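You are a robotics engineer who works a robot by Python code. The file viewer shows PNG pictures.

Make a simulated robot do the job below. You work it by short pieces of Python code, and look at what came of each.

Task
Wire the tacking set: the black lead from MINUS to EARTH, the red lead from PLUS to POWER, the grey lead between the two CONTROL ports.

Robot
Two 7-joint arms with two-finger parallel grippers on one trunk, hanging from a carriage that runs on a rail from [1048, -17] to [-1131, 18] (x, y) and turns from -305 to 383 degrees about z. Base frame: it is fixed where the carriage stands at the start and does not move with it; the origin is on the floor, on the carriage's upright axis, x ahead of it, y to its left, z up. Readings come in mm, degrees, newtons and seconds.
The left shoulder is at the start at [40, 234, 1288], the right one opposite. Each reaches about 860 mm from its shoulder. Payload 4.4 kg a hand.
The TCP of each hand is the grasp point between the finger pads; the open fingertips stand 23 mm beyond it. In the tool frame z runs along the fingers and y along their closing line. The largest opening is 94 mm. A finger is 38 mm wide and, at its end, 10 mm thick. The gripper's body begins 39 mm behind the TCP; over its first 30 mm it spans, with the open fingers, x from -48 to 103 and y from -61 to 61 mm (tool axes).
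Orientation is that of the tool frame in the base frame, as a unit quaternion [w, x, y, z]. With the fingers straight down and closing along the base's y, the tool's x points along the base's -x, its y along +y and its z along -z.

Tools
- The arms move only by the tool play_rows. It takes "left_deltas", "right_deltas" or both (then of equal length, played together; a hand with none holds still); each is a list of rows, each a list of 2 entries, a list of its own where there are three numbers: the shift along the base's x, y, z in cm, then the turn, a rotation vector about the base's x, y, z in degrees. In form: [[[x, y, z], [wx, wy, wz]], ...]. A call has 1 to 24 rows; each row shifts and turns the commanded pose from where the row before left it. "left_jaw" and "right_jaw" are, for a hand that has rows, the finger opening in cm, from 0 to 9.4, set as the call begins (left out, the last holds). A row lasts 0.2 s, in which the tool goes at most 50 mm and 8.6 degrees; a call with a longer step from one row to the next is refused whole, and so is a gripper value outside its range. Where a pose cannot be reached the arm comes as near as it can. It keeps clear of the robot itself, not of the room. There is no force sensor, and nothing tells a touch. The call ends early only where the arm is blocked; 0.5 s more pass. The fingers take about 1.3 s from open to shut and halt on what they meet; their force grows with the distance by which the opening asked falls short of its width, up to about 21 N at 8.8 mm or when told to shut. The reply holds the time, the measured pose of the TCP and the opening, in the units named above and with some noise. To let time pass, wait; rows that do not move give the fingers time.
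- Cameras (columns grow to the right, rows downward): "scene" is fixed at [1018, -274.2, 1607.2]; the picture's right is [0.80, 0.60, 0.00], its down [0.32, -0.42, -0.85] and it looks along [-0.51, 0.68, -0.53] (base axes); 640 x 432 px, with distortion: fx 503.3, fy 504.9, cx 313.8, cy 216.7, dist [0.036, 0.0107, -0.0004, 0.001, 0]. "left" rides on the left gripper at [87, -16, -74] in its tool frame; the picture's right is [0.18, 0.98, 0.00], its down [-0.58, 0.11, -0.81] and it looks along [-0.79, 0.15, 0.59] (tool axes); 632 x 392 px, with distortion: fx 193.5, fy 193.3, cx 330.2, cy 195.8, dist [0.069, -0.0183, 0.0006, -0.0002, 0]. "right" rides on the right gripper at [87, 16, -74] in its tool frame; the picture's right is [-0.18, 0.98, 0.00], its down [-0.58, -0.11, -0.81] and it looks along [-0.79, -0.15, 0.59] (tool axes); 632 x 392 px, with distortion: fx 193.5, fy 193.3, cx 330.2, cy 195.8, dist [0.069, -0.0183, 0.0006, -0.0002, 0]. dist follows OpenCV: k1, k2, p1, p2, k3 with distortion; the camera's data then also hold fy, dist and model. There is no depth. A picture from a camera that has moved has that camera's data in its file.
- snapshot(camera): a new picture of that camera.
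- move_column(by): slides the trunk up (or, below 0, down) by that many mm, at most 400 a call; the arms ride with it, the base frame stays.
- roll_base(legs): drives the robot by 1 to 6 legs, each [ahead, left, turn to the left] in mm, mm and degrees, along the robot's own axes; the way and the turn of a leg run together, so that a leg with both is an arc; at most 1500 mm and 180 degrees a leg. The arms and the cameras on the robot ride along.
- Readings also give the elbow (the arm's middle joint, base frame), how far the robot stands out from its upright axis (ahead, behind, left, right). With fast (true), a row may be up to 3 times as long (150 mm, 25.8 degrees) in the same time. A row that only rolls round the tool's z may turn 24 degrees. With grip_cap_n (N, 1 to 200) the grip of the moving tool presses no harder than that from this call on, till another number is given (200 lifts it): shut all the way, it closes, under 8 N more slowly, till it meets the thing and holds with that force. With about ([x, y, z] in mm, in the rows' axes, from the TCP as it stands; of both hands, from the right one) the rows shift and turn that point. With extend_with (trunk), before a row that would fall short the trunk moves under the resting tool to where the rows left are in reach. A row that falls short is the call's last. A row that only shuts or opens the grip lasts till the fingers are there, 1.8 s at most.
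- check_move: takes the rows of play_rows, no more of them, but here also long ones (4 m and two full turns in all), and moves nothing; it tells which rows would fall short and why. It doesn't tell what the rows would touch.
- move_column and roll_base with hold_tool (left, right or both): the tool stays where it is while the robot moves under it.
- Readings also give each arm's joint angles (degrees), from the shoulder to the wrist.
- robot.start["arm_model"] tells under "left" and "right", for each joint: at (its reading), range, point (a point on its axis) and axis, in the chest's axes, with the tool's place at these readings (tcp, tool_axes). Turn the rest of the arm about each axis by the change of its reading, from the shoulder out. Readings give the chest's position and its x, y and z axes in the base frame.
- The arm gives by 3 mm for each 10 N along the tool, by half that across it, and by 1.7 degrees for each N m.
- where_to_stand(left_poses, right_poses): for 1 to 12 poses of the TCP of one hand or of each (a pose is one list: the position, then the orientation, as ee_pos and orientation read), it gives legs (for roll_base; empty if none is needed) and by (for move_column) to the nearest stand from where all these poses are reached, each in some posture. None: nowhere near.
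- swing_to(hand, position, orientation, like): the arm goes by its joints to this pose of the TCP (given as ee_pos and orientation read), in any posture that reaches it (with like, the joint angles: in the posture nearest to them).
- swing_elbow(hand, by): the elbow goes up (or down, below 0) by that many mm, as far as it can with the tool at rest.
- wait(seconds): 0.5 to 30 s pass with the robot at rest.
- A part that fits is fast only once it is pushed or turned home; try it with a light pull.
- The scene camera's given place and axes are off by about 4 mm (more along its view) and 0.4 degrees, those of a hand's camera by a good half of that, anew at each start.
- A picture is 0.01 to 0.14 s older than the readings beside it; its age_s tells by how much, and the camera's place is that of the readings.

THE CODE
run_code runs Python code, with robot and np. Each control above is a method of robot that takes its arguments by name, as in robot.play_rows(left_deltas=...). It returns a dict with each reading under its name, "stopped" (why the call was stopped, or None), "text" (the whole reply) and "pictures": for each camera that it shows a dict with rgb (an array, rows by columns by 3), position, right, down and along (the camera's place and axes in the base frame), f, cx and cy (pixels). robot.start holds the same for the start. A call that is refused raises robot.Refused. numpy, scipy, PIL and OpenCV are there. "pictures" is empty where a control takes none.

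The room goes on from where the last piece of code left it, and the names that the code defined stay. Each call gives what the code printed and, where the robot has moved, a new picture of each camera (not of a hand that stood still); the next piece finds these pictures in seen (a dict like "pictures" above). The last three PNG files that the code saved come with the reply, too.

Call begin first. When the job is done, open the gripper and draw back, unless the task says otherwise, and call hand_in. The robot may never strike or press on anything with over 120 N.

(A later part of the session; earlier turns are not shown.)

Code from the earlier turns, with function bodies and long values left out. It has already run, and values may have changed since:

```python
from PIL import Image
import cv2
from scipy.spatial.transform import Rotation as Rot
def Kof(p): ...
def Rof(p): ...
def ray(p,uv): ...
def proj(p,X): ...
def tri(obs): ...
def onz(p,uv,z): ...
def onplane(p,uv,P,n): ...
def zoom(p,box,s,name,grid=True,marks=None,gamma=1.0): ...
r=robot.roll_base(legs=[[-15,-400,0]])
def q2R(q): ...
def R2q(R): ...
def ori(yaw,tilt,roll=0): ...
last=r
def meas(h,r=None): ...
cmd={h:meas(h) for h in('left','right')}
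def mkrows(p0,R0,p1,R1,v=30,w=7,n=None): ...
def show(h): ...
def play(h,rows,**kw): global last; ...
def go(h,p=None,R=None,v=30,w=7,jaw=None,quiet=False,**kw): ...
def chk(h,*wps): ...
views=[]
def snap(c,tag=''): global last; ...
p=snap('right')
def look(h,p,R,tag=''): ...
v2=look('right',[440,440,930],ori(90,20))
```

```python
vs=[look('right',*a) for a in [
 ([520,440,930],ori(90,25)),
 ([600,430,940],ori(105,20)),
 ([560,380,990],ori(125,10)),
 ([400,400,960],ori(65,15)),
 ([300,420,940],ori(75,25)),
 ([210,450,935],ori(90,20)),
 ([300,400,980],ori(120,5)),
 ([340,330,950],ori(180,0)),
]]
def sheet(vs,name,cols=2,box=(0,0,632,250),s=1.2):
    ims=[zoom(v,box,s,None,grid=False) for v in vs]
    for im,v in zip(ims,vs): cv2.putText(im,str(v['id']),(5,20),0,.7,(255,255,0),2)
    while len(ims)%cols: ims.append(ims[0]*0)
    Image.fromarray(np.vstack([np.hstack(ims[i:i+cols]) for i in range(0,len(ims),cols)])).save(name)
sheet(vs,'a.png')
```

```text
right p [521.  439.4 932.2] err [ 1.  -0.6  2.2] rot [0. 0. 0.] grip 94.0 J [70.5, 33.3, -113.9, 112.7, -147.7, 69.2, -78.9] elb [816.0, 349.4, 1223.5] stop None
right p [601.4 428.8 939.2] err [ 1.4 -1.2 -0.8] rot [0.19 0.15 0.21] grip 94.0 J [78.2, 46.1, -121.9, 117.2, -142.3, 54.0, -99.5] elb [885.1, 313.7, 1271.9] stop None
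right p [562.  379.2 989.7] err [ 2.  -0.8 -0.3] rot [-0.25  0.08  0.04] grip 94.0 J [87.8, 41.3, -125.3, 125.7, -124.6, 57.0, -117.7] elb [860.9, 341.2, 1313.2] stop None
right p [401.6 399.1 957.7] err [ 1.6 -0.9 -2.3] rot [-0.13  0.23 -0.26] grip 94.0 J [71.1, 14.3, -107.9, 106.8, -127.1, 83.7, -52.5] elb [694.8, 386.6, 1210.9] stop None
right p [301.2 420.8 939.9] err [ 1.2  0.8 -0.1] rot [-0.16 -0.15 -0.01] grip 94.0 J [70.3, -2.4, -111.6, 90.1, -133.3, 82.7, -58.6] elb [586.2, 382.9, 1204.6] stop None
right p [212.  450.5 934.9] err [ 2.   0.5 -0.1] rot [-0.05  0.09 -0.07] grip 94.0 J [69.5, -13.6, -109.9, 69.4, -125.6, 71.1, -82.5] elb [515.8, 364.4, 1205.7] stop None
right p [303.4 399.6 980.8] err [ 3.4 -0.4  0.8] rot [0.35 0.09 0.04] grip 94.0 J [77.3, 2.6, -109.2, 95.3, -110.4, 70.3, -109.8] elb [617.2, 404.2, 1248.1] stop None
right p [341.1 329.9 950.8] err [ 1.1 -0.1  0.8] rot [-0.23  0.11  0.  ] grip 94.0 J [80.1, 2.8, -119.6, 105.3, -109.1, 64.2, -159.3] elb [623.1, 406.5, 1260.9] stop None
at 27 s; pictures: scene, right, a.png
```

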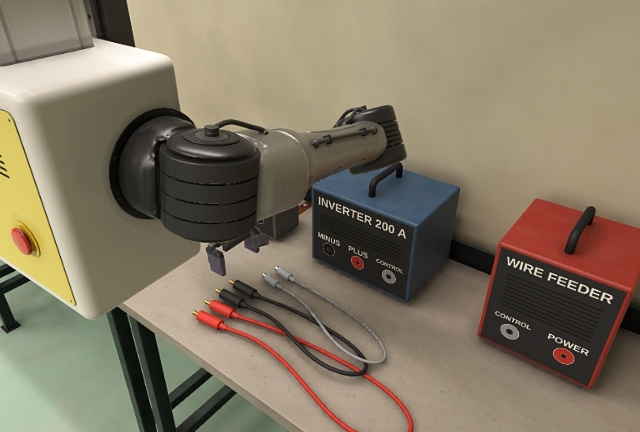

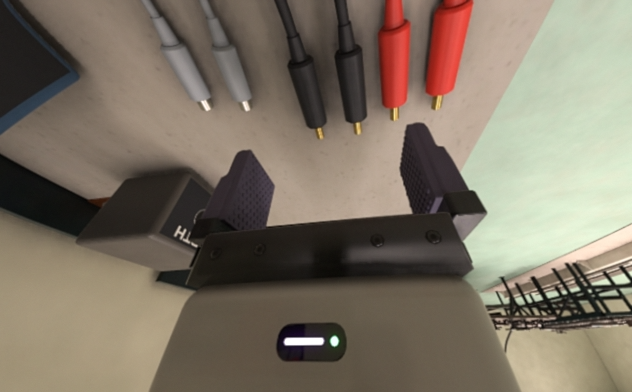

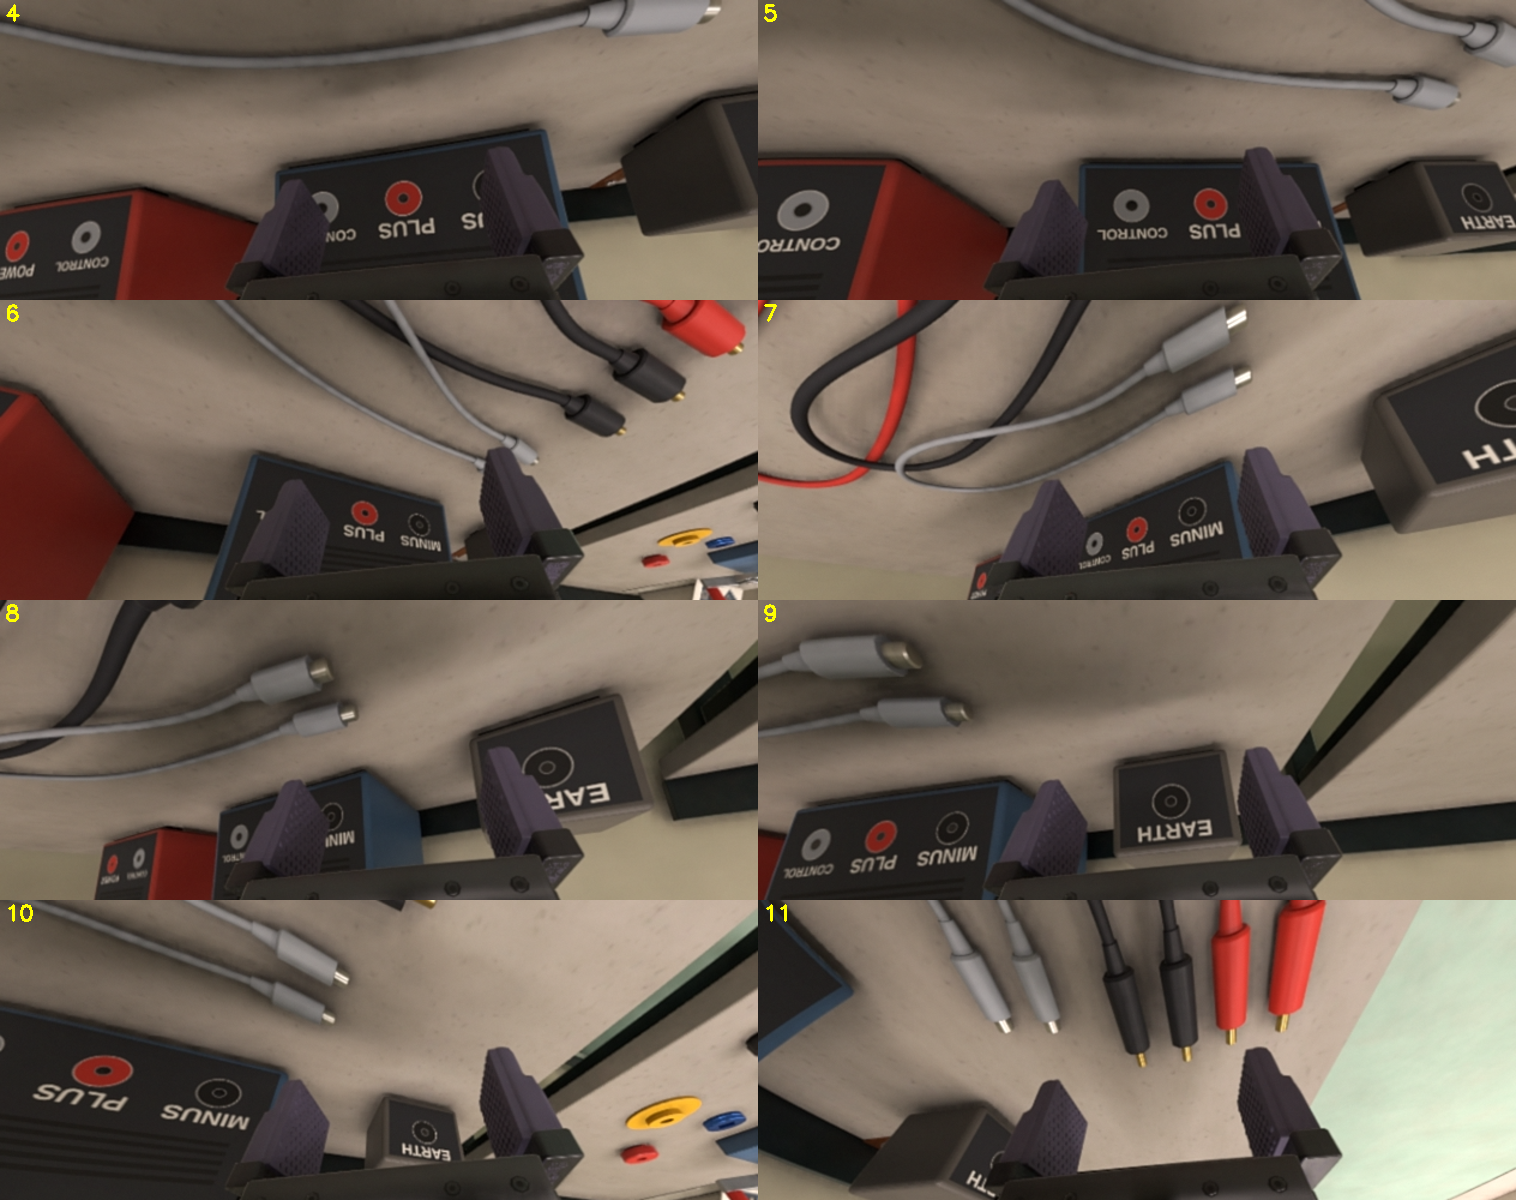

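```python
ps=[robot.snapshot(camera='right')['pictures']['right'] for _ in range(10)]
P=np.array([p['position'] for p in ps]);print(P,P.std(0))
print(np.degrees([Rot.from_matrix(Rof(p)@Rof(ps[0]).T).as_rotvec() for p in ps]).std(0))
rs=[robot.wait(seconds=0.5) for _ in range(6)]
print(np.array([x['right_ee_pos'] for x in rs]),cmd['right'][0])
avg=dict(ps[0]);avg['rgb']=np.mean([p['rgb'] for p in ps],0).astype(np.uint8)
zoom(avg,(150,0,490,160),4.5,'a.png')
```

```text
[[ 429.6  314.5 1023.4]
 [ 429.6  314.5 1023.4]
 [ 429.6  314.5 1023.4]
 [ 429.6  314.5 1023.4]
 [ 429.6  314.5 1023.4]
 [ 429.6  314.5 1023.4]
 [ 429.6  314.5 1023.4]
 [ 429.6  314.5 1023.4]
 [ 429.6  314.5 1023.4]
 [ 429.6  314.5 1023.4]] [0. 0. 0.]
[0. 0. 0.]
[[341.1 330.1 950.8]
 [341.1 330.1 950.8]
 [341.1 330.1 950.8]
 [341.1 330.1 950.8]
 [341.1 330.1 950.8]
 [341.1 330.1 950.8]] [340. 330. 950.]
at 30 s; pictures: scene, a.png
```

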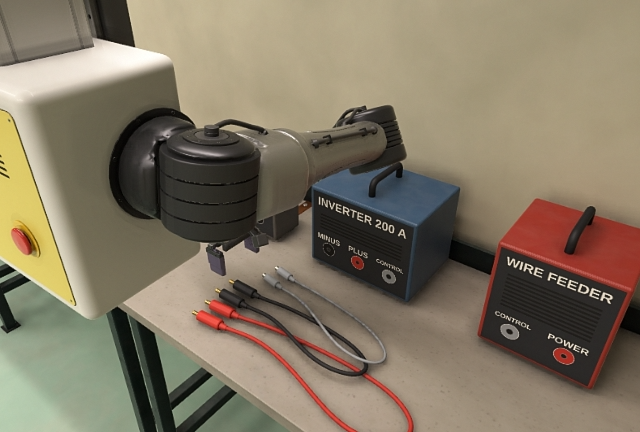

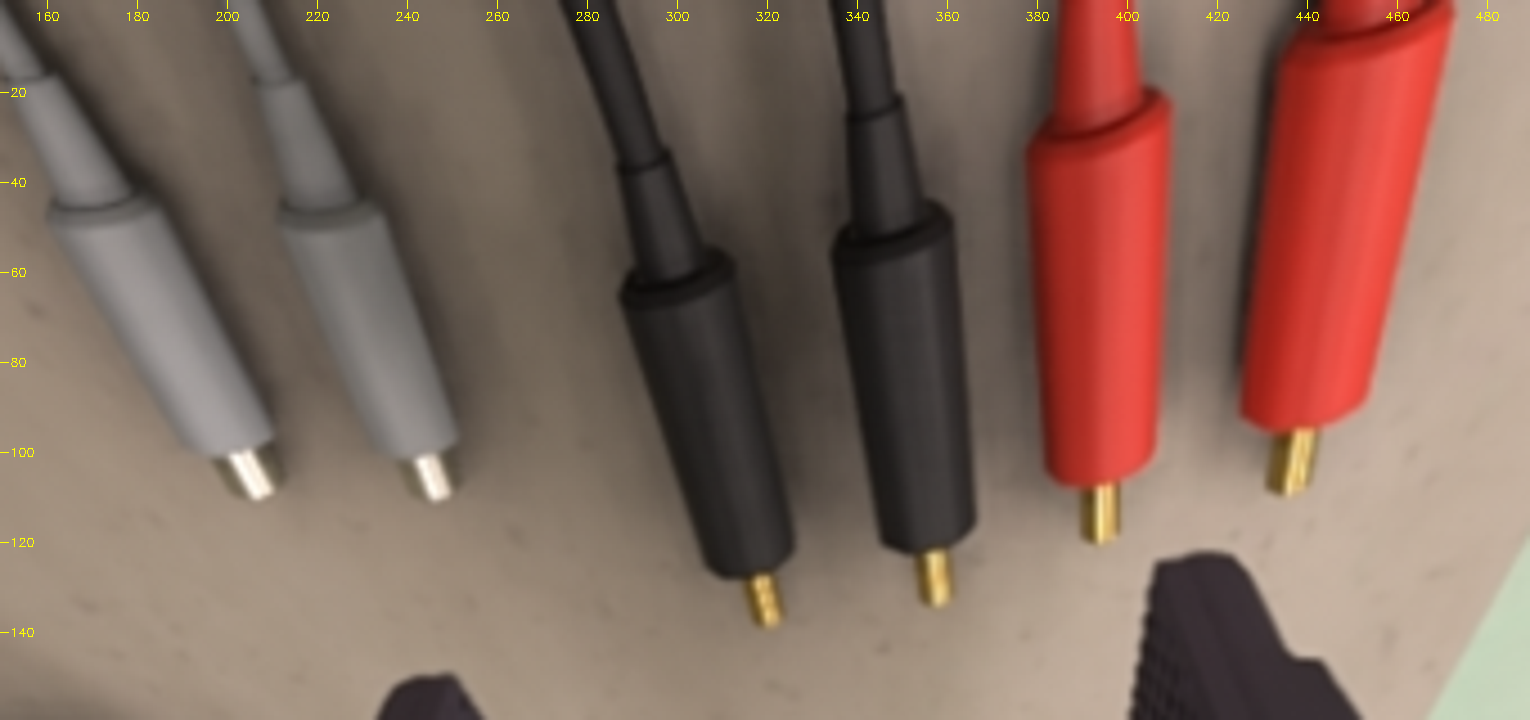

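```python
def sh(i,u,v):
    k=i-4; return (views[i],((u-758*(k%2))/1.2-.08,(v-300*(k//2))/1.2-.08))
SK={}
for n,o in dict(
 minus=[(views[3],(341.2,173.6)),sh(6,420,524),sh(7,1192,510),sh(9,953,828),sh(10,219,1093)],
 plus=[sh(4,403,198),sh(5,1210,203),sh(6,365,513),sh(7,1137,529),sh(9,881,836),sh(10,103,1071)],
 ctl=[(views[3],(209,189)),sh(5,1131,205),sh(7,1094,543),sh(8,239,836),sh(9,816,844)],
 earth=[(views[3],(583,144)),sh(5,1477,196),sh(8,547,767),sh(9,1171,801),sh(10,425,1131)],
 fctl=[sh(4,86,237),sh(5,803,210),sh(8,139,858),(views[3],(29,211))],
 pow=[sh(4,17,246),sh(8,112,863),(views[1],(112,208))]).items():
    X,e=tri(o);SK[n]=X;print(n,X,e)
def rect(p,C,half=30,res=.25,ex=np.array([1.,0,0]),ez=np.array([0,0,1.])):
    g=np.arange(-half,half+1e-6,res);A,B=np.meshgrid(g,-g)
    uv=proj(p,C+A.reshape(-1,1)*ex+B.reshape(-1,1)*ez).reshape(len(g),len(g),2).astype(np.float32)
    return cv2.remap(p['rgb'],uv[...,0],uv[...,1],cv2.INTER_CUBIC)
Image.fromarray(np.vstack([np.hstack([rect(views[i],SK[n]) for i in ids]) for n,ids in dict(minus=[3,6,7,9,10],plus=[4,5,6,7,9],ctl=[2,5,7,8,9],earth=[3,5,8,9,10]).items()])).save('a.png')
```

```text
minus [444.65 547.82 878.89] [[0.8, -0.7], [-0.8, 0.4], [3.1, 0.1], [-2.8, -1.3], [-2.6, -0.2]]
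plus [528.8  545.78 879.28] [[0.6, -1.5], [-1.1, 1.9], [-0.1, -0.2], [2.6, -0.3], [-3.2, -0.7], [-3.0, -0.5]]
ctl [613.64 543.   879.78] [[0.1, -0.4], [-1.0, 1.2], [2.1, -0.1], [0.5, -0.3], [-5.4, -0.5]]
earth [210.31 549.38 879.24] [[3.9, -2.6], [-1.5, 2.5], [2.2, -1.2], [-1.2, -1.4], [-1.4, 0.5]]
fctl [882.01 537.06 881.67] [[0.0, -0.5], [0.7, 1.2], [0.5, -0.2], [-1.5, -0.1]]
pow [979.55 533.82 881.44] [[-1.4, -0.8], [0.1, 0.3], [0.5, 0.3]]
at 30 s; pictures: a.png
```

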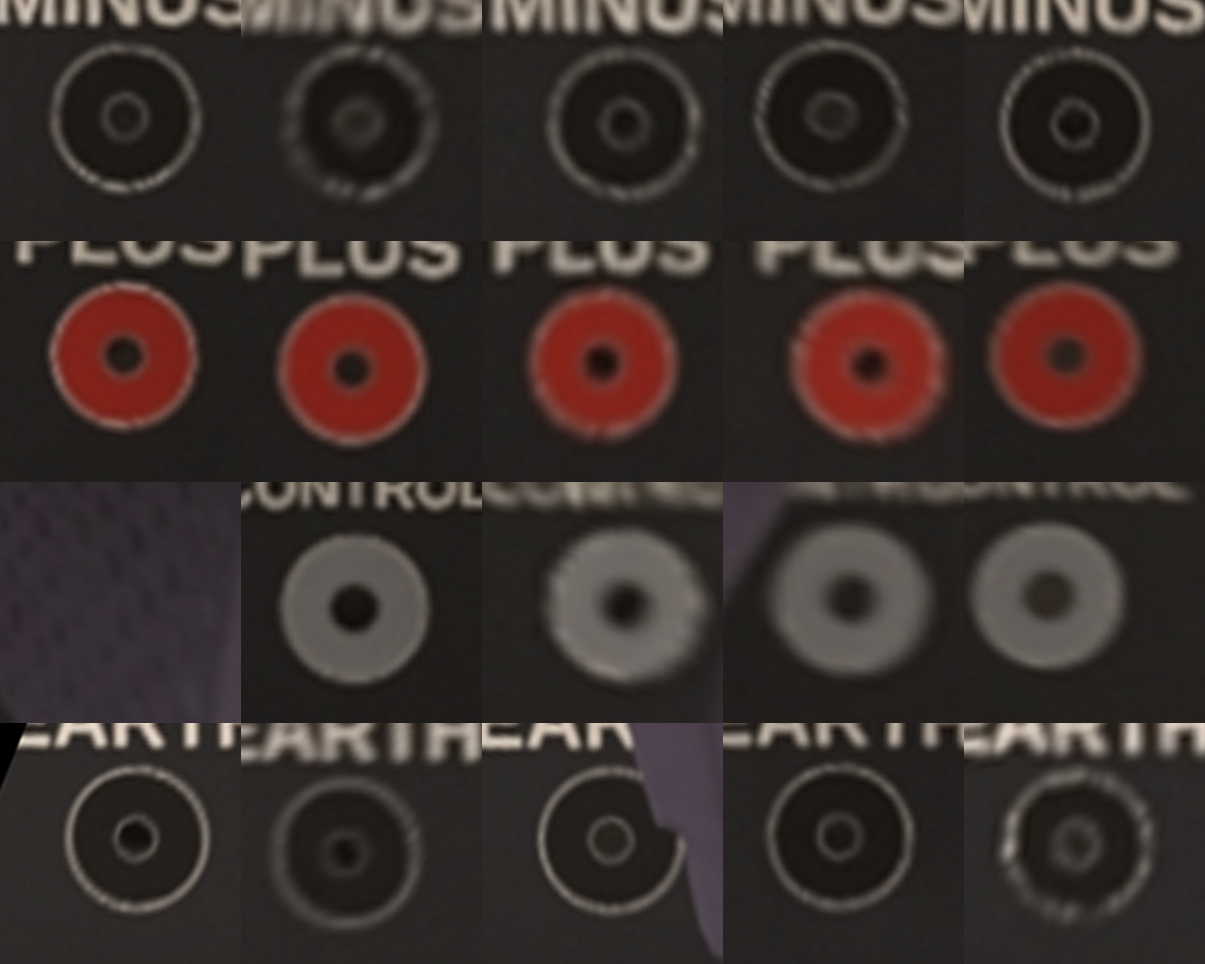

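```python
from scipy.optimize import least_squares
from scipy.ndimage import map_coordinates, gaussian_filter1d
def gmask(polys):
    m=np.zeros((392,632),np.uint8)
    for q in polys: cv2.fillPoly(m,[np.array(q,np.int32)],1)
    return cv2.dilate(m,np.ones((5,5),np.uint8))
GM={'right':gmask([[(236,151),(250,148),(275,185),(268,228),(412,214),(400,167),(406,125),(423,121),(436,145),(443,146),(467,190),(475,190),(487,211),(466,238),(474,268),(520,392),(150,392),(186,283),(189,235),(196,218),(203,217),(221,177),(227,174)]]),
    'left':gmask([[(224,114),(245,117),(255,168),(239,218),(402,232),(390,186),(419,145),(432,146),(442,167),(450,170),(474,220),(484,222),(493,246),(479,250),(500,298),(540,392),(110,392),(152,286),(139,256),(145,214),(160,190),(170,188),(200,140),(211,138)]])}
def ring(p,n,C=None,mask=None,ex=np.array([1,-.02,0]),ez=np.array([0,0,1.]),dbg=False,extra=None):
    C=np.array(SK[n] if C is None else C,float);C0=C.copy()
    if (C-p['position'])@p['along']<30: return None
    im=p['rgb'].astype(float); g=im[...,0] if n in('plus','pow') else im.mean(2)
    H,W=g.shape
    if mask is None: mask=GM.get(p.get('cam'),np.zeros((H,W),np.uint8))
    th=np.linspace(0,2*np.pi,72,endpoint=False);D=np.outer(np.cos(th),ex)+np.outer(np.sin(th),ez)
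    for it,wd in enumerate([7,4,2.5,2.5]):
        rr=np.arange(18-wd,18.5+wd,.125)
        uv=proj(p,(C+D[:,None,:]*rr[None,:,None]).reshape(-1,3)).reshape(72,len(rr),2)
        ok=((uv[...,0]>1)&(uv[...,0]<W-2)&(uv[...,1]>1)&(uv[...,1]<H-2)).all(1)
        ok&=map_coordinates(mask,[uv[...,1],uv[...,0]],order=0,mode='nearest').max(1)==0
        if extra is not None: ok&=extra(th)
        if ok.sum()<30: return None
        pr=map_coordinates(g,[uv[...,1],uv[...,0]],order=3,mode='nearest')
        s=gaussian_filter1d(pr,3,axis=1) if n in('minus','earth') else -gaussian_filter1d(pr,3,axis=1,order=1)
        if it==0: s=s*np.exp(-.5*((rr-18)/5)**2) if n not in('minus','earth') else np.minimum(s,np.percentile(s,90))+1e-3*s*np.exp(-.5*((rr-18)/4)**2)
        k=s.argmax(1);ok&=(k>0)&(k<len(rr)-1)
        if ok.sum()<25: return None
        x,y=rr[k][ok]*np.cos(th[ok]),rr[k][ok]*np.sin(th[ok])
        f=least_squares(lambda a:np.hypot(x-a[0],y-a[1])-a[2],[0,0,18],loss='cauchy',f_scale=.4)
        C=C+f.x[0]*ex+f.x[1]*ez
    inl=(np.abs(f.fun)<.7).sum()
    return dict(C=C,uv=proj(p,C)[0],r=f.x[2],inl=inl,d=C-C0)
def collect(vs):
    out=[]
    for v in vs:
        for n in SK:
            o=ring(v,n)
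            if o and o['inl']>=36 and 17<o['r']<20: out.append((v['id'],n,o['uv'],o['r'],o['inl']))
    return out
obs=collect(views[1:])
for o in obs: print(o[0],o[1],o[2],round(o[3],2),o[4])
```

```text
1 minus [351.32 182.84] 17.69 65
1 plus [310.67 187.33] 18.87 72
1 earth [481.41 168.49] 17.69 71
1 fctl [152.68 204.15] 18.6 67
1 pow [112.   208.41] 18.62 56
2 minus [350.84 179.59] 17.55 72
2 plus [299.43 185.52] 18.62 72
2 earth [524.2  159.35] 17.41 72
2 fctl [104.72 207.06] 18.39 72
2 pow [ 57.8  212.33] 18.33 68
3 minus [341.04 173.68] 17.56 72
3 plus [273.29 181.86] 18.39 36
3 ctl [209.38 189.33] 18.11 39
3 earth [582.17 143.14] 17.38 72
3 fctl [ 28.42 210.74] 18.2 72
4 plus [335.76 164.73] 18.33 72
4 fctl [ 71.24 197.17] 18.1 72
4 pow [ 13.76 204.72] 18.06 72
5 plus [377.11 169.55] 18.71 72
5 ctl [311.08 170.83] 18.52 72
5 earth [599.14 164.12] 17.85 72
5 fctl [ 37.03 174.44] 18.16 72
6 minus [349.27 186.79] 17.72 68
6 plus [303.9  177.04] 18.59 72
7 minus [361.27 175.66] 17.67 72
7 plus [315.42 190.91] 18.85 71
7 ctl [280.05 202.65] 18.72 52
7 pow [185.79 233.54] 18.48 39
8 minus [275.54 180.19] 17.66 40
8 ctl [198.95 196.82] 18.65 71
8 earth [455.63 139.18] 17.46 50
8 fctl [115.4  214.94] 18.58 63
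8 pow [ 93.25 219.81] 18.71 48
9 minus [161.61 189.41] 17.49 72
9 plus [102.08 196.52] 18.26 72
9 ctl [ 47.92 203.19] 18.02 71
9 earth [343.73 167.23] 17.29 72
10 minus [182.49 160.35] 17.71 72
10 plus [ 85.85 141.83] 18.35 72
10 earth [353.6  192.94] 17.54 68
at 30 s; pictures: none, as the robot has not moved
```

```python
def nomcam(h):
    s=1 if h=='right' else -1
    t=np.array([87,16*s,-74.]);a=np.array([-.7927,-.1484*s,.5913]);rt=np.array([-.184*s,.983,0]);a/=np.linalg.norm(a);rt-=a*(a@rt);rt/=np.linalg.norm(rt)
    return t,np.array([rt,np.cross(a,rt),a]).T
def toolread(v):
    t,Rc=nomcam(v['cam']);U,_,Vt=np.linalg.svd(Rof(v));R=U@Vt@Rc.T
    return np.array(v['position'])-R@t,R
def camfrom(v,pose,he):
    t,Rc=nomcam(v['cam']);p,R=pose
    Rw=R@Rot.from_rotvec(np.radians(he[3:6])).as_matrix()@Rc
    q=dict(v);q['position']=p+R@(t+he[:3]);q['right'],q['down'],q['along']=Rw.T
    return q
names=list(SK)
def BA(obs,mode,h='right'):
    def res(a):
        out=[]
        for i,n,uv,_,_ in obs:
            v=views[i];pose=toolread(v) if mode=='read' else v[h+'_cmd']
            q=camfrom(v,pose,a[:6]);k=names.index(n)
            out+=list(proj(q,a[6+3*k:9+3*k])[0]-uv)
        return np.r_[out,a[:3]/2.5*.5,a[3:6]/.5*.5]
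    f=least_squares(res,np.r_[np.zeros(6),np.concatenate([SK[n] for n in names])],loss='soft_l1')
    print(mode,'he',f.x[:6],'rms',np.sqrt(np.mean(f.fun[:-6]**2)));print(f.x[6:].reshape(-1,3))
    return f
fr=BA(obs,'read');fc=BA(obs,'cmd')
for o,a,b in zip(obs,fr.fun[:-6].reshape(-1,2),fc.fun[:-6].reshape(-1,2)): print(o[0],o[1],a,b)
for v in views: print(v['id'],toolread(v)[0]-v['right_cmd'][0],np.degrees(Rot.from_matrix(toolread(v)[1]@v['right_cmd'][1].T).as_rotvec()))
```

```text
read he [ 4.65  1.48 -5.85 -0.01  0.15  0.31] rms 0.8152515873186846
[[445.87 543.65 881.55]
 [529.87 540.34 882.39]
 [613.88 537.46 882.01]
 [209.54 547.27 882.  ]
 [887.89 531.56 882.3 ]
 [985.72 528.31 883.01]]
cmd he [ 6.71 -1.71  0.38 -0.44  0.47 -0.53] rms 0.8084102238352505
[[442.2  543.03 874.29]
 [527.07 542.2  874.  ]
 [611.4  541.13 874.5 ]
 [207.47 540.82 876.26]
 [888.74 539.45 873.41]
 [996.53 541.81 870.82]]
1 minus [-0.36  0.56] [1.11 0.16]
1 plus [-0.02  0.25] [1.55 0.07]
1 earth [0.31 0.27] [ 1.06 -1.11]
1 fctl [ 0.49 -0.35] [3.4  0.43]
1 pow [ 0.51 -0.41] [3.23 0.76]
2 minus [-0.89 -0.72] [0.34 0.4 ]
2 plus [-0.48 -0.75] [0.56 0.22]
2 earth [-0.09 -1.63] [ 0.68 -0.42]
2 fctl [-0.36 -0.66] [-0.3   0.61]
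2 pow [-0.66 -0.48] [-0.95  0.55]
3 minus [-0.36 -0.27] [-0.27  0.38]
3 plus [ 0.27 -0.13] [0.55 0.03]
3 ctl [ 0.41 -0.7 ] [1.35 0.21]
3 earth [ 0.84 -0.87] [-0.84  0.58]
3 fctl [-0.29 -0.15] [ 0.08 -0.08]
4 plus [-0.6  -0.29] [-0.2   0.93]
4 fctl [-0.05 -0.18] [0.04 0.59]
4 pow [-0.45  0.23] [-0.09 -0.22]
5 plus [-1.72  1.62] [-1.79  0.17]
5 ctl [-0.55  0.86] [-0.49  0.18]
5 earth [-3.25  1.85] [-0.02  1.15]
5 fctl [-0.07  0.71] [-0.21 -1.3 ]
6 minus [ 0.62 -0.09] [ 0.37 -0.38]
6 plus [ 1.54 -0.05] [ 0.84 -0.54]
7 minus [ 1.14 -0.15] [-1.03 -0.77]
7 plus [ 1.17 -0.02] [-0.71 -0.9 ]
7 ctl [ 1.19 -0.44] [-0.42 -0.74]
7 pow [1.31 0.25] [-0.73 -0.6 ]
8 minus [1.01 0.36] [ 0.64 -0.2 ]
8 ctl [1.06 0.11] [0.68 0.14]
8 earth [-0.18  0.5 ] [-0.23 -0.47]
8 fctl [1.33 0.2 ] [-0.06  0.23]
8 pow [0.99 0.35] [ 0.38 -0.27]
9 minus [-0.36  0.12] [ 0.1  -0.32]
9 plus [-1.3   0.37] [-0.24 -0.52]
9 ctl [-2.04 -0.06] [-0.75 -0.17]
9 earth [-0.37 -0.07] [-0.26 -0.22]
10 minus [-0.03  0.14] [-0.68  0.36]
10 plus [0.79 0.05] [-0.18  0.21]
10 earth [0.2  0.23] [0.29 0.14]
0 [ 1.05  1.63 -0.44] [-0.08  0.08 -0.02]
1 [-0.52  0.1  -2.79] [-0.15  0.23  0.34]
2 [0.   0.75 0.63] [-0.04  0.08 -0.11]
3 [ 3.14  2.35 -0.47] [ 0.01  0.02 -0.08]
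4 [2.28 0.75 1.4 ] [0.06 0.04 0.  ]
5 [ 2.08 -2.16 -2.23] [0.18 0.06 0.17]
6 [ 2.4   0.31 -1.81] [-0.27 -0.02  0.14]
7 [ 4.   -0.4  -1.58] [-0.22  0.19 -0.37]
8 [ 1.85  1.34 -1.05] [-0.12 -0.09 -0.03]
9 [ 1.61  2.74 -0.35] [-0.07  0.11  0.11]
10 [ 3.59 -0.15 -0.38] [0.14 0.05 0.1 ]
11 [ 2.28  0.26 -0.27] [-0.15  0.24  0.03]
at 30 s; pictures: none, as the robot has not moved
```

```python
def look(h,p,R,tag=''):
    go(h,p,R,quiet=True); robot.wait(seconds=.5); v=snap(h,tag); v['tcp']=meas(h); v['J']=last[h+'_joint angles']; print(v['id'],last[h+'_elbow'],v['J']); return v
vs=[look('right',*a) for a in [
 ([400,330,980],ori(140,0)),
 ([450,330,1000],ori(90,-15)),
 ([480,400,980],ori(90,10,25)),
 ([480,400,980],ori(90,10,-25)),
 ([500,420,1000],ori(90,35)),
 ([520,330,1000],ori(45,0)),
 ([700,400,980],ori(60,10)),
 ([800,400,980],ori(75,15)),
 ([900,420,950],ori(90,20)),
 ([800,380,980],ori(125,10)),
]]
sheet(vs,'a.png')
```

```text
12 [694.4, 402.4, 1262.4] [80.0, 14.4, -115.4, 116.1, -112.2, 69.8, -121.1]
13 [762.4, 380.7, 1253.0] [76.9, 25.0, -108.0, 116.1, -96.2, 73.5, -86.9]
14 [853.2, 325.5, 1227.0] [69.1, 40.8, -104.7, 119.5, -129.9, 49.2, -86.3]
15 [710.4, 397.6, 1257.2] [78.8, 16.6, -115.2, 109.5, -116.6, 93.9, -80.7]
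16 [799.0, 370.6, 1261.2] [78.5, 30.6, -118.0, 124.8, -153.5, 80.5, -67.2]
17 [840.0, 333.9, 1225.6] [69.1, 38.3, -102.4, 128.5, -119.1, 81.2, -39.2]
18 [948.7, 242.3, 1279.5] [74.2, 61.4, -109.2, 121.7, -126.1, 68.6, -77.9]
19 [991.3, 167.6, 1301.4] [75.0, 75.2, -111.0, 119.2, -129.2, 56.8, -104.9]
20 [1002.7, 130.2, 1307.2] [72.6, 80.5, -112.3, 104.3, -122.2, 36.7, -137.0]
21 [998.5, 146.7, 1312.8] [79.0, 78.1, -115.3, 117.6, -113.4, 49.7, -166.8]
at 53 s; pictures: scene, right, a.png
```

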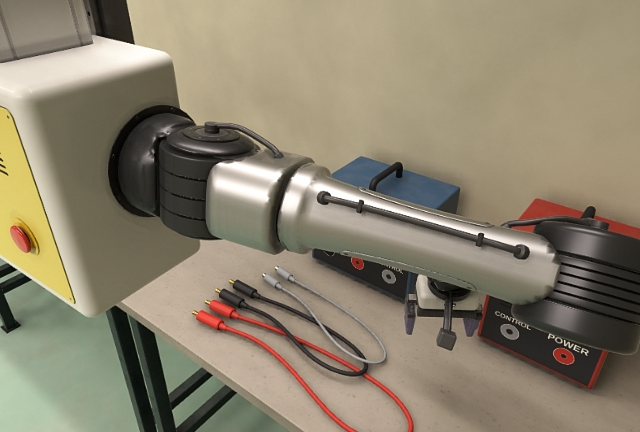

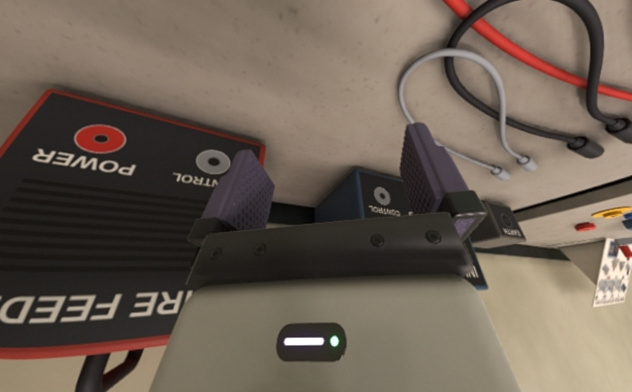

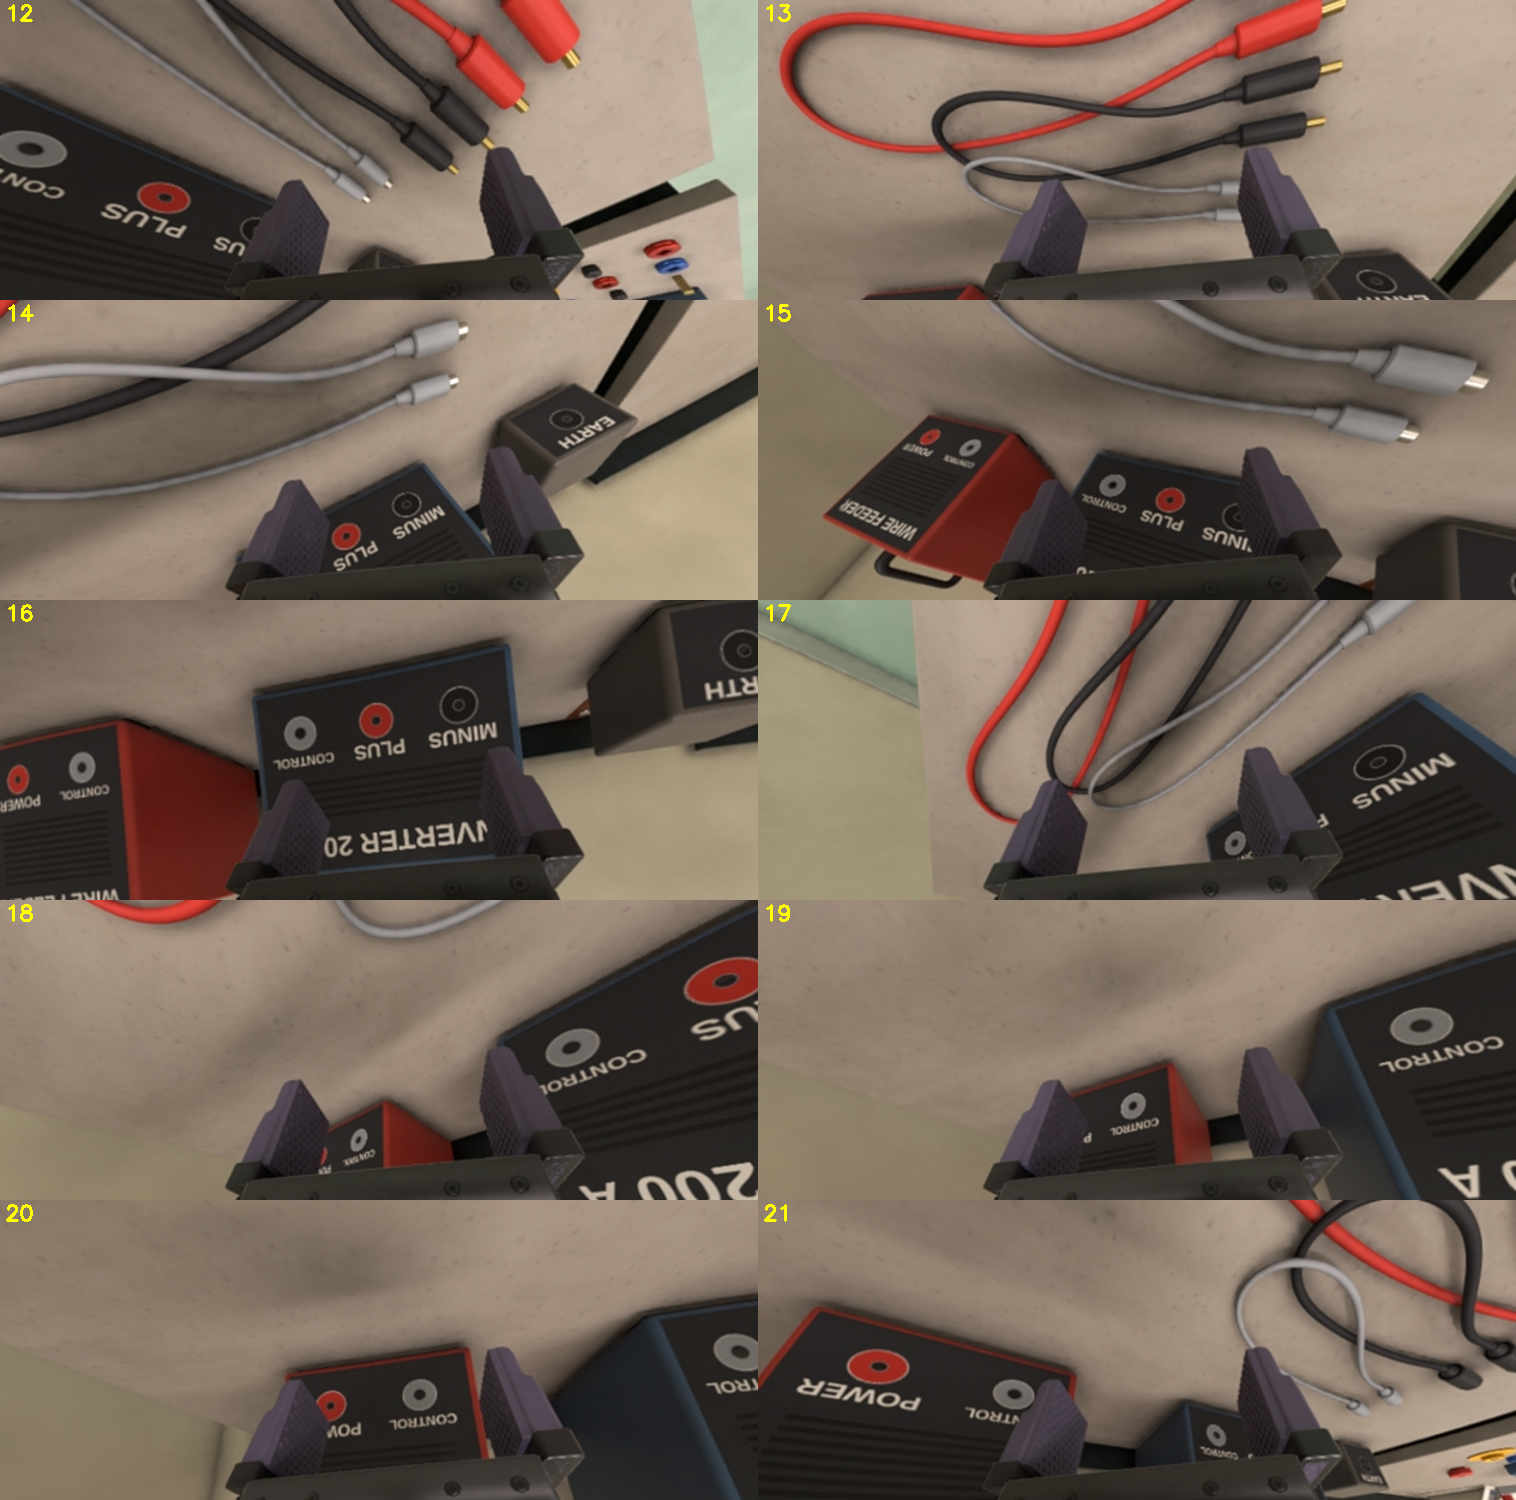

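```python
for k,n in enumerate(names): SK[n]=fr.x[6+3*k:9+3*k]
HE={'right':fr.x[:6],'left':np.zeros(6)}
def cal(v): return camfrom(v,toolread(v),HE[v['cam']])
obs=collect([cal(v) for v in views[1:]]);print(len(obs))
fr=BA(obs,'read');fc=BA(obs,'cmd')
def BA2(obs,mode,sp=1.,sr=.15,h='right',spx=.2):
    ids=sorted({o[0] for o in obs})
    base={i:(toolread(views[i]) if mode=='read' else views[i][h+'_cmd']) for i in ids}
    def res(a):
        out=[];cams={}
        for j,i in enumerate(ids):
            e=a[24+6*j:30+6*j];p,R=base[i]
            cams[i]=camfrom(views[i],(p+e[:3],Rot.from_rotvec(np.radians(e[3:])).as_matrix()@R),a[:6])
        for i,n,uv,_,inl in obs:
            k=names.index(n);out+=list((proj(cams[i],a[6+3*k:9+3*k])[0]-uv)/(spx if inl>60 else 2.5*spx))
        return np.r_[out,a[:3]/2.5,a[3:6]/.3,(a[24:].reshape(-1,6)/np.r_[[sp]*3,[sr]*3]).ravel()]
    f=least_squares(res,np.r_[np.zeros(6),np.concatenate([SK[n] for n in names]),np.zeros(6*len(ids))],loss='soft_l1',f_scale=2)
    print(mode,'he',f.x[:6],'cost',f.cost,'rms',np.sqrt(np.mean(f.fun[:2*len(obs)]**2))*spx);print(f.x[6:24].reshape(-1,3))
    print('sd',np.sqrt(np.diag(np.linalg.inv(f.jac.T@f.jac)))[:9])
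    print(np.c_[ids,f.x[24:].reshape(-1,6)])
    return f
g1=BA2(obs,'read');g2=BA2(obs,'cmd')
```

```text
72
read he [ 4.01  1.3  -2.73 -0.06  0.07  0.14] rms 0.787229919479977
[[444.61 544.64 879.33]
 [529.22 542.75 879.75]
 [613.94 540.53 879.93]
 [209.04 548.69 879.52]
 [888.67 535.46 880.09]
 [988.82 533.68 880.11]]
cmd he [ 4.61  0.26 -2.93 -0.29  0.09 -0.23] rms 0.9573216163779036
[[441.88 543.59 879.66]
 [526.51 542.18 879.9 ]
 [612.42 541.26 879.58]
 [206.63 545.1  880.45]
 [890.41 539.16 878.43]
 [992.49 538.56 877.58]]
read he [ 3.84  1.26 -2.75 -0.1   0.    0.04] cost 19.642188906979342 rms 0.03228697107194471
[[443.78 543.84 880.3 ]
 [528.63 542.36 880.28]
 [613.6  540.95 880.3 ]
 [208.98 547.69 880.34]
 [888.18 536.26 880.28]
 [987.79 534.48 880.23]]
sd [0.73 0.79 1.09 0.09 0.11 0.09 0.83 0.79 1.12]
[[ 1.    0.4   0.43  0.37  0.06 -0.01  0.01]
 [ 2.    0.32 -0.81 -0.79 -0.08 -0.12  0.04]
 [ 3.   -0.85 -0.55 -0.13 -0.02 -0.05 -0.02]
 [ 4.    0.21 -0.11 -0.66 -0.03 -0.05  0.03]
 [ 5.    1.54  2.27  0.96  0.08  0.05 -0.16]
 [ 6.   -0.98 -0.24  0.24  0.    0.04  0.07]
 [ 7.   -2.08  0.66 -0.19  0.01  0.03  0.12]
 [ 8.   -0.37  0.69 -0.05  0.01  0.03  0.07]
 [ 9.    0.35 -1.21  0.09 -0.02 -0.08 -0.15]
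 [10.    0.57  0.36  0.35  0.03  0.01 -0.01]
 [12.    0.46  0.02  0.21  0.02 -0.02 -0.05]
 [13.    0.71  0.82 -0.87 -0.03 -0.   -0.1 ]
 [14.   -0.16 -0.31 -0.2  -0.02  0.13  0.02]
 [15.    0.37 -0.18  0.01 -0.01 -0.   -0.03]
 [16.   -0.55 -0.54  0.54  0.    0.05 -0.  ]
 [17.   -0.07  0.36  0.24  0.04  0.01  0.01]
 [18.   -0.24 -0.44 -0.21 -0.03 -0.03  0.08]
 [19.    0.15 -0.19 -0.14 -0.01  0.   -0.02]
 [20.    0.48  0.46  0.45  0.03 -0.   -0.04]
 [21.   -0.72 -0.93 -0.23 -0.05  0.04  0.1 ]]
cmd he [ 4.76  1.33 -1.97 -0.21 -0.02 -0.16] cost 30.203347388909258 rms 0.043558920091297554
[[441.41 543.44 879.39]
 [526.61 542.22 879.35]
 [612.02 541.22 879.25]
 [205.75 546.61 879.52]
 [889.39 538.05 878.71]
 [990.48 536.82 878.5 ]]
sd [0.74 0.79 1.08 0.09 0.12 0.09 0.84 0.78 1.12]
[[ 1.   -1.43 -0.27 -1.32 -0.12  0.1   0.29]
 [ 2.   -0.96 -1.06  0.14 -0.03 -0.11 -0.12]
 [ 3.    0.71  1.1  -0.27  0.01 -0.03 -0.15]
 [ 4.    1.18  0.07  0.98  0.04 -0.01 -0.04]
 [ 5.    2.68 -0.06 -0.24 -0.01  0.08 -0.09]
 [ 6.   -0.05 -0.74 -1.15 -0.1  -0.04  0.03]
 [ 7.    0.48 -1.45 -1.6  -0.11  0.07 -0.1 ]
 [ 8.   -0.38  0.39 -0.64 -0.02 -0.01  0.03]
 [ 9.   -0.39 -0.13  0.13  0.    0.03 -0.05]
 [10.    1.59 -0.1   0.86  0.04 -0.05 -0.03]
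 [12.   -0.28  0.5   0.43  0.05 -0.01  0.06]
 [13.    0.25  0.15  0.12  0.02 -0.16 -0.03]
 [14.   -0.77  0.85  0.14  0.04  0.04  0.07]
 [15.   -0.74  0.99  0.48  0.06  0.15  0.13]
 [16.    0.04 -0.76  0.41 -0.01  0.04 -0.04]
 [17.   -0.15  0.46  0.68  0.08  0.03 -0.01]
 [18.    0.15  0.4  -0.97 -0.03 -0.04  0.08]
 [19.   -0.34 -0.04 -0.01 -0.   -0.05  0.07]
 [20.   -0.16 -0.05  0.62  0.03 -0.04  0.07]
 [21.   -0.27 -0.4   0.67  0.03  0.26  0.03]]
at 53 s; pictures: none, as the robot has not moved
```

```python
HE['right']=g1.x[:6]
for k,n in enumerate(names): SK[n]=g1.x[6+3*k:9+3*k]
YAW=89.03;NIN=np.array([np.cos(np.radians(YAW)),np.sin(np.radians(YAW)),0]);EX=np.array([NIN[1],-NIN[0],0]);EZ=np.array([0,0,1.])
ids=sorted({o[0] for o in obs});CV={}
for j,i in enumerate(ids):
    e=g1.x[24+6*j:30+6*j];p,R=toolread(views[i])
    CV[i]=camfrom(views[i],(p+e[:3],Rot.from_rotvec(np.radians(e[3:])).as_matrix()@R),HE['right'])
CV[11]=cal(views[11])
zoom(CV[13],(360,0,510,130),8,'a.png');zoom(CV[1],(360,0,480,135),8,'b.png')
```

```text
at 53 s; pictures: a.png, b.png
```

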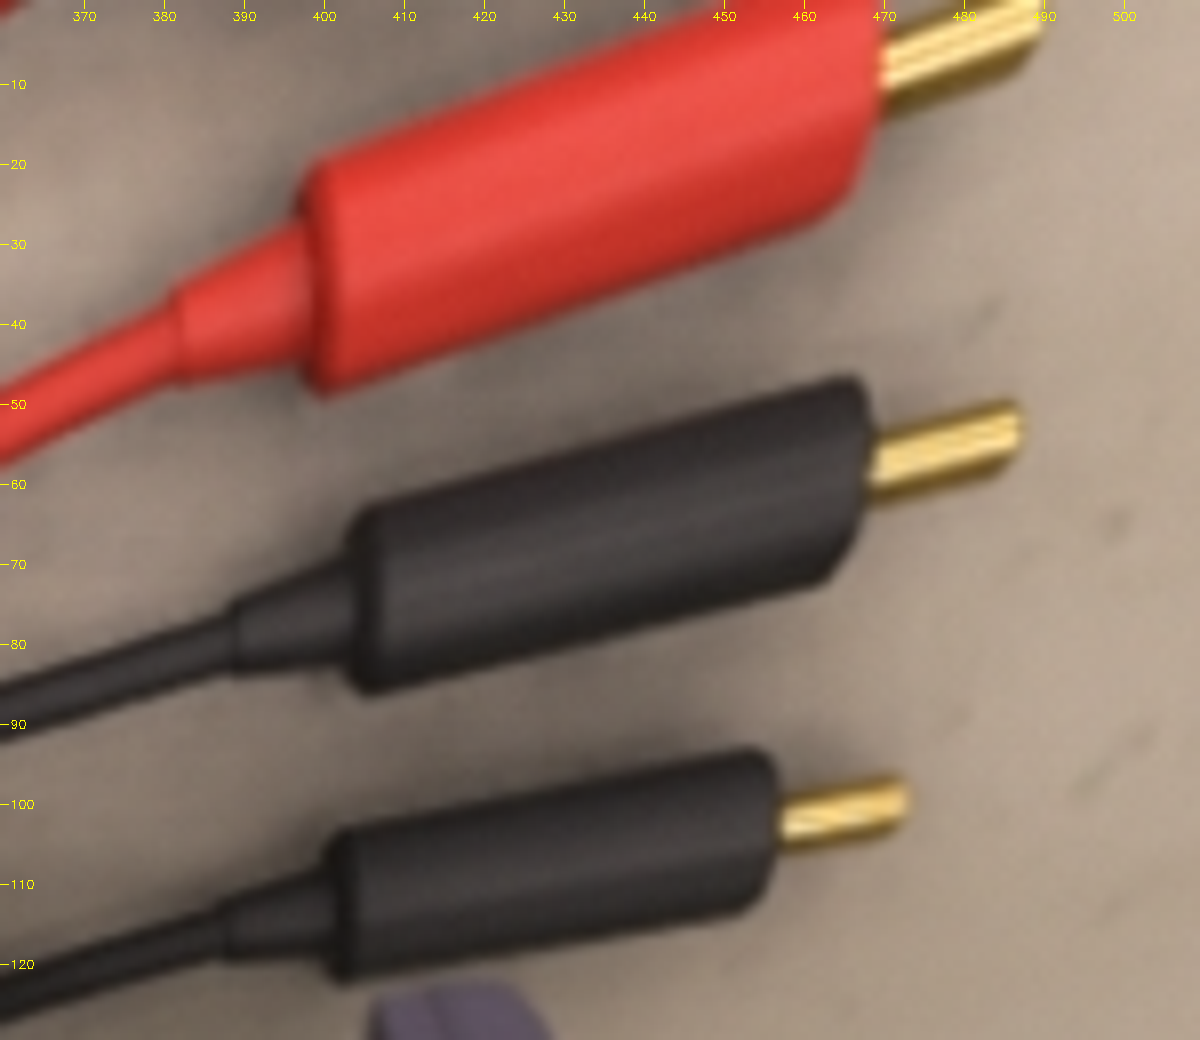

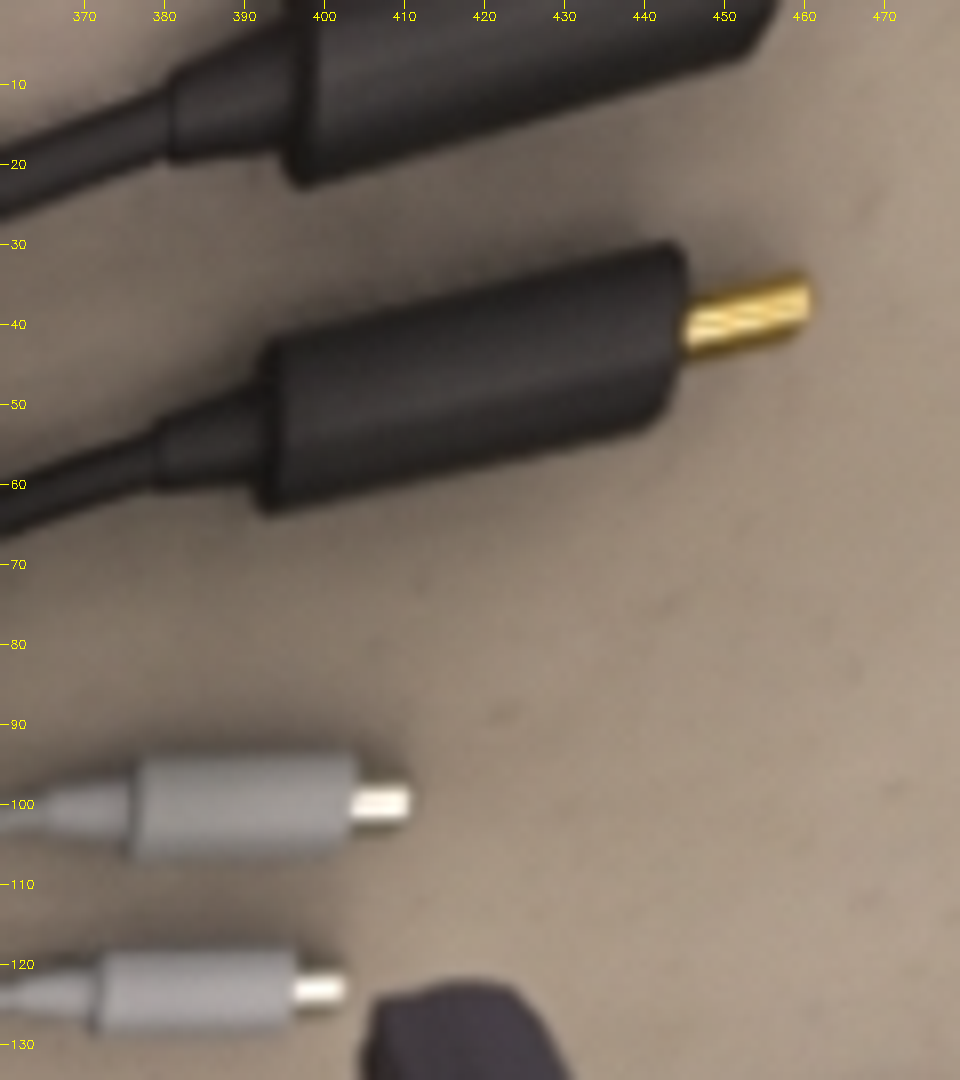

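```python
def axis(yaw,pit): a,b=np.radians([yaw,pit]);return np.array([np.cos(a)*np.cos(b),np.sin(a)*np.cos(b),np.sin(b)])
def outline(o,F,a,dim):
    # F: centre of the body's front face, a: axis toward tip; dim: Rb,Lb,Rp,Lp. returns points, outward nudges, labels
    Rb,Lb,Rp,Lp=dim;w=o-F;so=w@a;wp=w-so*a;D=np.linalg.norm(wp);e1=wp/D;e2=np.cross(a,e1);P=[];Q=[];lab=[]
    def side(R,ss,l):
        c=R/D;s=np.sqrt(1-c*c)
        for sg in(1,-1):
            n=c*e1+sg*s*e2
            for t in ss: P.append(F+t*a+R*n);Q.append(a);lab.append(l)
    def arc(R,t,near,l,ph):
        for f in np.radians(ph):
            n=(1 if near else -1)*np.cos(f)*e1+np.sin(f)*e2;tg=np.cross(a,n)
            P.append(F+t*a+R*n);Q.append(tg);lab.append(l)
    side(Rb,-Lb*np.linspace(.08,.92,14),'side')
    side(Rp,Lp*np.linspace(.15,.85,6),'pin')
    arc(Rb-.3,-.3,so<0,'front',[-70,-60,-50,-40,-30,30,40,50,60,70])
    arc(Rb-.3,-Lb+.3,so>-Lb,'back',[-70,-60,-50,-40,40,50,60,70])
    arc(Rp-.3,Lp-.3,so<Lp,'tip',[-40,-20,0,20,40])
    return np.array(P),np.array(Q),np.array(lab)
def hidden(o,P,F,a,R,s0,s1):
    t=np.linspace(.6,.999,160)[:,None,None];X=o+(P-o)*t-F;s=X@a;r=np.linalg.norm(X-s[...,None]*a,axis=2)
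    return ((r<R)&(s>s0)&(s<s1)).any(0)
def edges(v,F,a,dim,wd,mask=None,use=('side','pin','front','back','tip'),minG=3):
    o=np.array(v['position']);P,Q,lab=outline(o,F,a,dim);uv=proj(v,P);tg=proj(v,P+.2*Q)-uv;tg/=np.linalg.norm(tg,axis=1)[:,None];N=np.c_[-tg[:,1],tg[:,0]]
    ok=np.isin(lab,use)&((P-o)@v['along']>15);pin=np.isin(lab,['pin','tip']);ok&=~(pin&hidden(o,P,F,a,dim[0]+.7,-dim[1],0))
    H,W=v['rgb'].shape[:2];t=np.arange(-wd-1,wd+1.01,.1);S_=uv[:,None]+N[:,None]*t[None,:,None]
    ok&=((S_[...,0]>0)&(S_[...,0]<W-1)&(S_[...,1]>0)&(S_[...,1]<H-1)).all(1)
    if mask is None: mask=v.get('mask',GM.get(v.get('cam')))
    if mask is not None: ok&=map_coordinates(mask,[uv[:,1],uv[:,0]],order=0,mode='nearest')==0
    pr=np.stack([map_coordinates(v['rgb'][...,c].astype(float),[S_[...,1],S_[...,0]],order=3,mode='nearest') for c in range(3)],-1)
    G=np.linalg.norm(gaussian_filter1d(pr,4,axis=1,order=1,mode='nearest')*10,axis=2)[:,10:-10];t=t[10:-10]
    k=(G*np.exp(-.5*(t/(1.2*wd))**2)).argmax(1)
    for _ in range(15):
        i=np.arange(len(k));k=k+(G[i,np.minimum(k+1,len(t)-1)]>G[i,k])-(G[i,np.maximum(k-1,0)]>G[i,k])
    ok&=(k>0)&(k<len(t)-1)&(G[np.arange(len(k)),k]>minG)
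    return ok,uv+N*t[k][:,None],N
def fitplug(vs,F,yaw,pit,dim,free=False,wds=(5,3,2,1.5),use=('side','pin','front','back','tip'),prior=None,pr=True):
    x=np.r_[F,yaw,pit,dim].astype(float)
    for wd in wds:
        E=[edges(v,x[:3],axis(*x[3:5]),x[5:],wd,use=use) for v in vs]
        def res(y):
            z=np.r_[y,x[len(y):]];out=[]
            for v,(ok,e,N) in zip(vs,E):
                P=outline(np.array(v['position']),z[:3],axis(*z[3:5]),z[5:])[0]
                out.append(((proj(v,P)-e)*N).sum(1)[ok])
            out.append((y-x[:len(y)])*.01)
            if prior: out.append(prior(z))
            return np.concatenate(out)
        f=least_squares(res,x if free else x[:5],loss='cauchy',f_scale=max(.3,wd/5));x=np.r_[f.x,x[len(f.x):]]
    if pr: print('F',x[:3],'yaw,pit',x[3:5],'dim',x[5:],'n',[int(e[0].sum()) for e in E],'med',round(np.median(np.abs(f.fun)),2))
    return x
def ovl(v,xs,box=None,s=6,name=None,gamma=1,pad=12,extra=None):
    uv=np.vstack([proj(v,outline(np.array(v['position']),x[:3],axis(*x[3:5]),x[5:])[0]) for x in xs])
    if extra is not None: uv=np.vstack([uv,proj(v,extra)])
    if box is None: box=tuple(int(t) for t in np.r_[uv.min(0)-pad,uv.max(0)+pad])
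    im=zoom(v,box,s,None,gamma=gamma)
    for u,w in uv: cv2.circle(im,(int((u+.5-box[0])*s),int((w+.5-box[1])*s)),1,(0,255,0),-1)
    if name: Image.fromarray(im).save(name)
    return im
def tile(ims,name,W=1500):
    rows=[];x=0;y=0;h=0;pos=[]
    for im in ims:
        if x+im.shape[1]>W and x>0: x=0;y+=h+4;h=0
        pos.append((x,y));x+=im.shape[1]+4;h=max(h,im.shape[0])
    out=np.zeros((y+h,max(px+im.shape[1] for (px,_),im in zip(pos,ims)),3),np.uint8)
    for (px,py),im in zip(pos,ims): out[py:py+im.shape[0],px:px+im.shape[1]]=im
    Image.fromarray(out).save(name)
print('b2 tip',tri([(CV[13],(471.5,99.5)),(CV[1],(459.5,37.7)),(CV[11],(320,136))]))
print('b2 back',tri([(CV[13],(401,112.5)),(CV[1],(392,53)),(CV[11],(300,60))]))
print('b1 tip',tri([(CV[13],(485.5,54)),(CV[11],(358,131))]))
print('b1 back',tri([(CV[13],(404,74.5)),(CV[11],(347.5,51))]))
print('r2 tip',tri([(CV[13],(488,3)),(CV[11],(394,117))]))
print('r2 back',tri([(CV[13],(398,34.5)),(CV[11],(394,26))]))
print('g1 tip',tri([(CV[1],(410,100)),(CV[11],(247,107))]),'g1 back',tri([(CV[1],(376,100.5)),(CV[11],(222.5,46))]))
print('g2 tip',tri([(CV[1],(402,123)),(CV[11],(207,107))]),'g2 back',tri([(CV[1],(371.5,123.7)),(CV[11],(172,45))]))
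```

```text
b2 tip (array([291.22, 351.75, 831.12]), [[-0.4, 0.0], [0.0, -0.5], [-0.3, 0.6]])
b2 back (array([371.8 , 349.36, 837.5 ]), [[-0.2, 0.0], [0.1, -0.1], [-0.0, 0.2]])
b1 tip (array([292.3 , 306.95, 835.52]), [[-0.9, -0.7], [-0.5, 1.0]])
b1 back (array([370.23, 309.83, 835.89]), [[0.0, 0.0], [0.0, -0.1]])
r2 tip (array([300.7 , 267.7 , 833.66]), [[-1.1, -0.6], [-0.6, 1.1]])
r2 back (array([378.56, 274.42, 836.36]), [[-0.1, -0.0], [-0.0, 0.2]])
g1 tip (array([337.34, 420.51, 827.48]), [[-0.2, -0.8], [-0.8, 0.8]]) g1 back (array([390.81, 406.42, 837.23]), [[-0.1, -0.1], [-0.1, 0.3]])
g2 tip (array([342.92, 463.35, 823.52]), [[0.0, -0.3], [-0.5, 0.2]]) g2 back (array([397.14, 447.11, 833.77]), [[-0.0, -0.3], [-0.7, 0.3]])
at 53 s; pictures: none, as the robot has not moved
```

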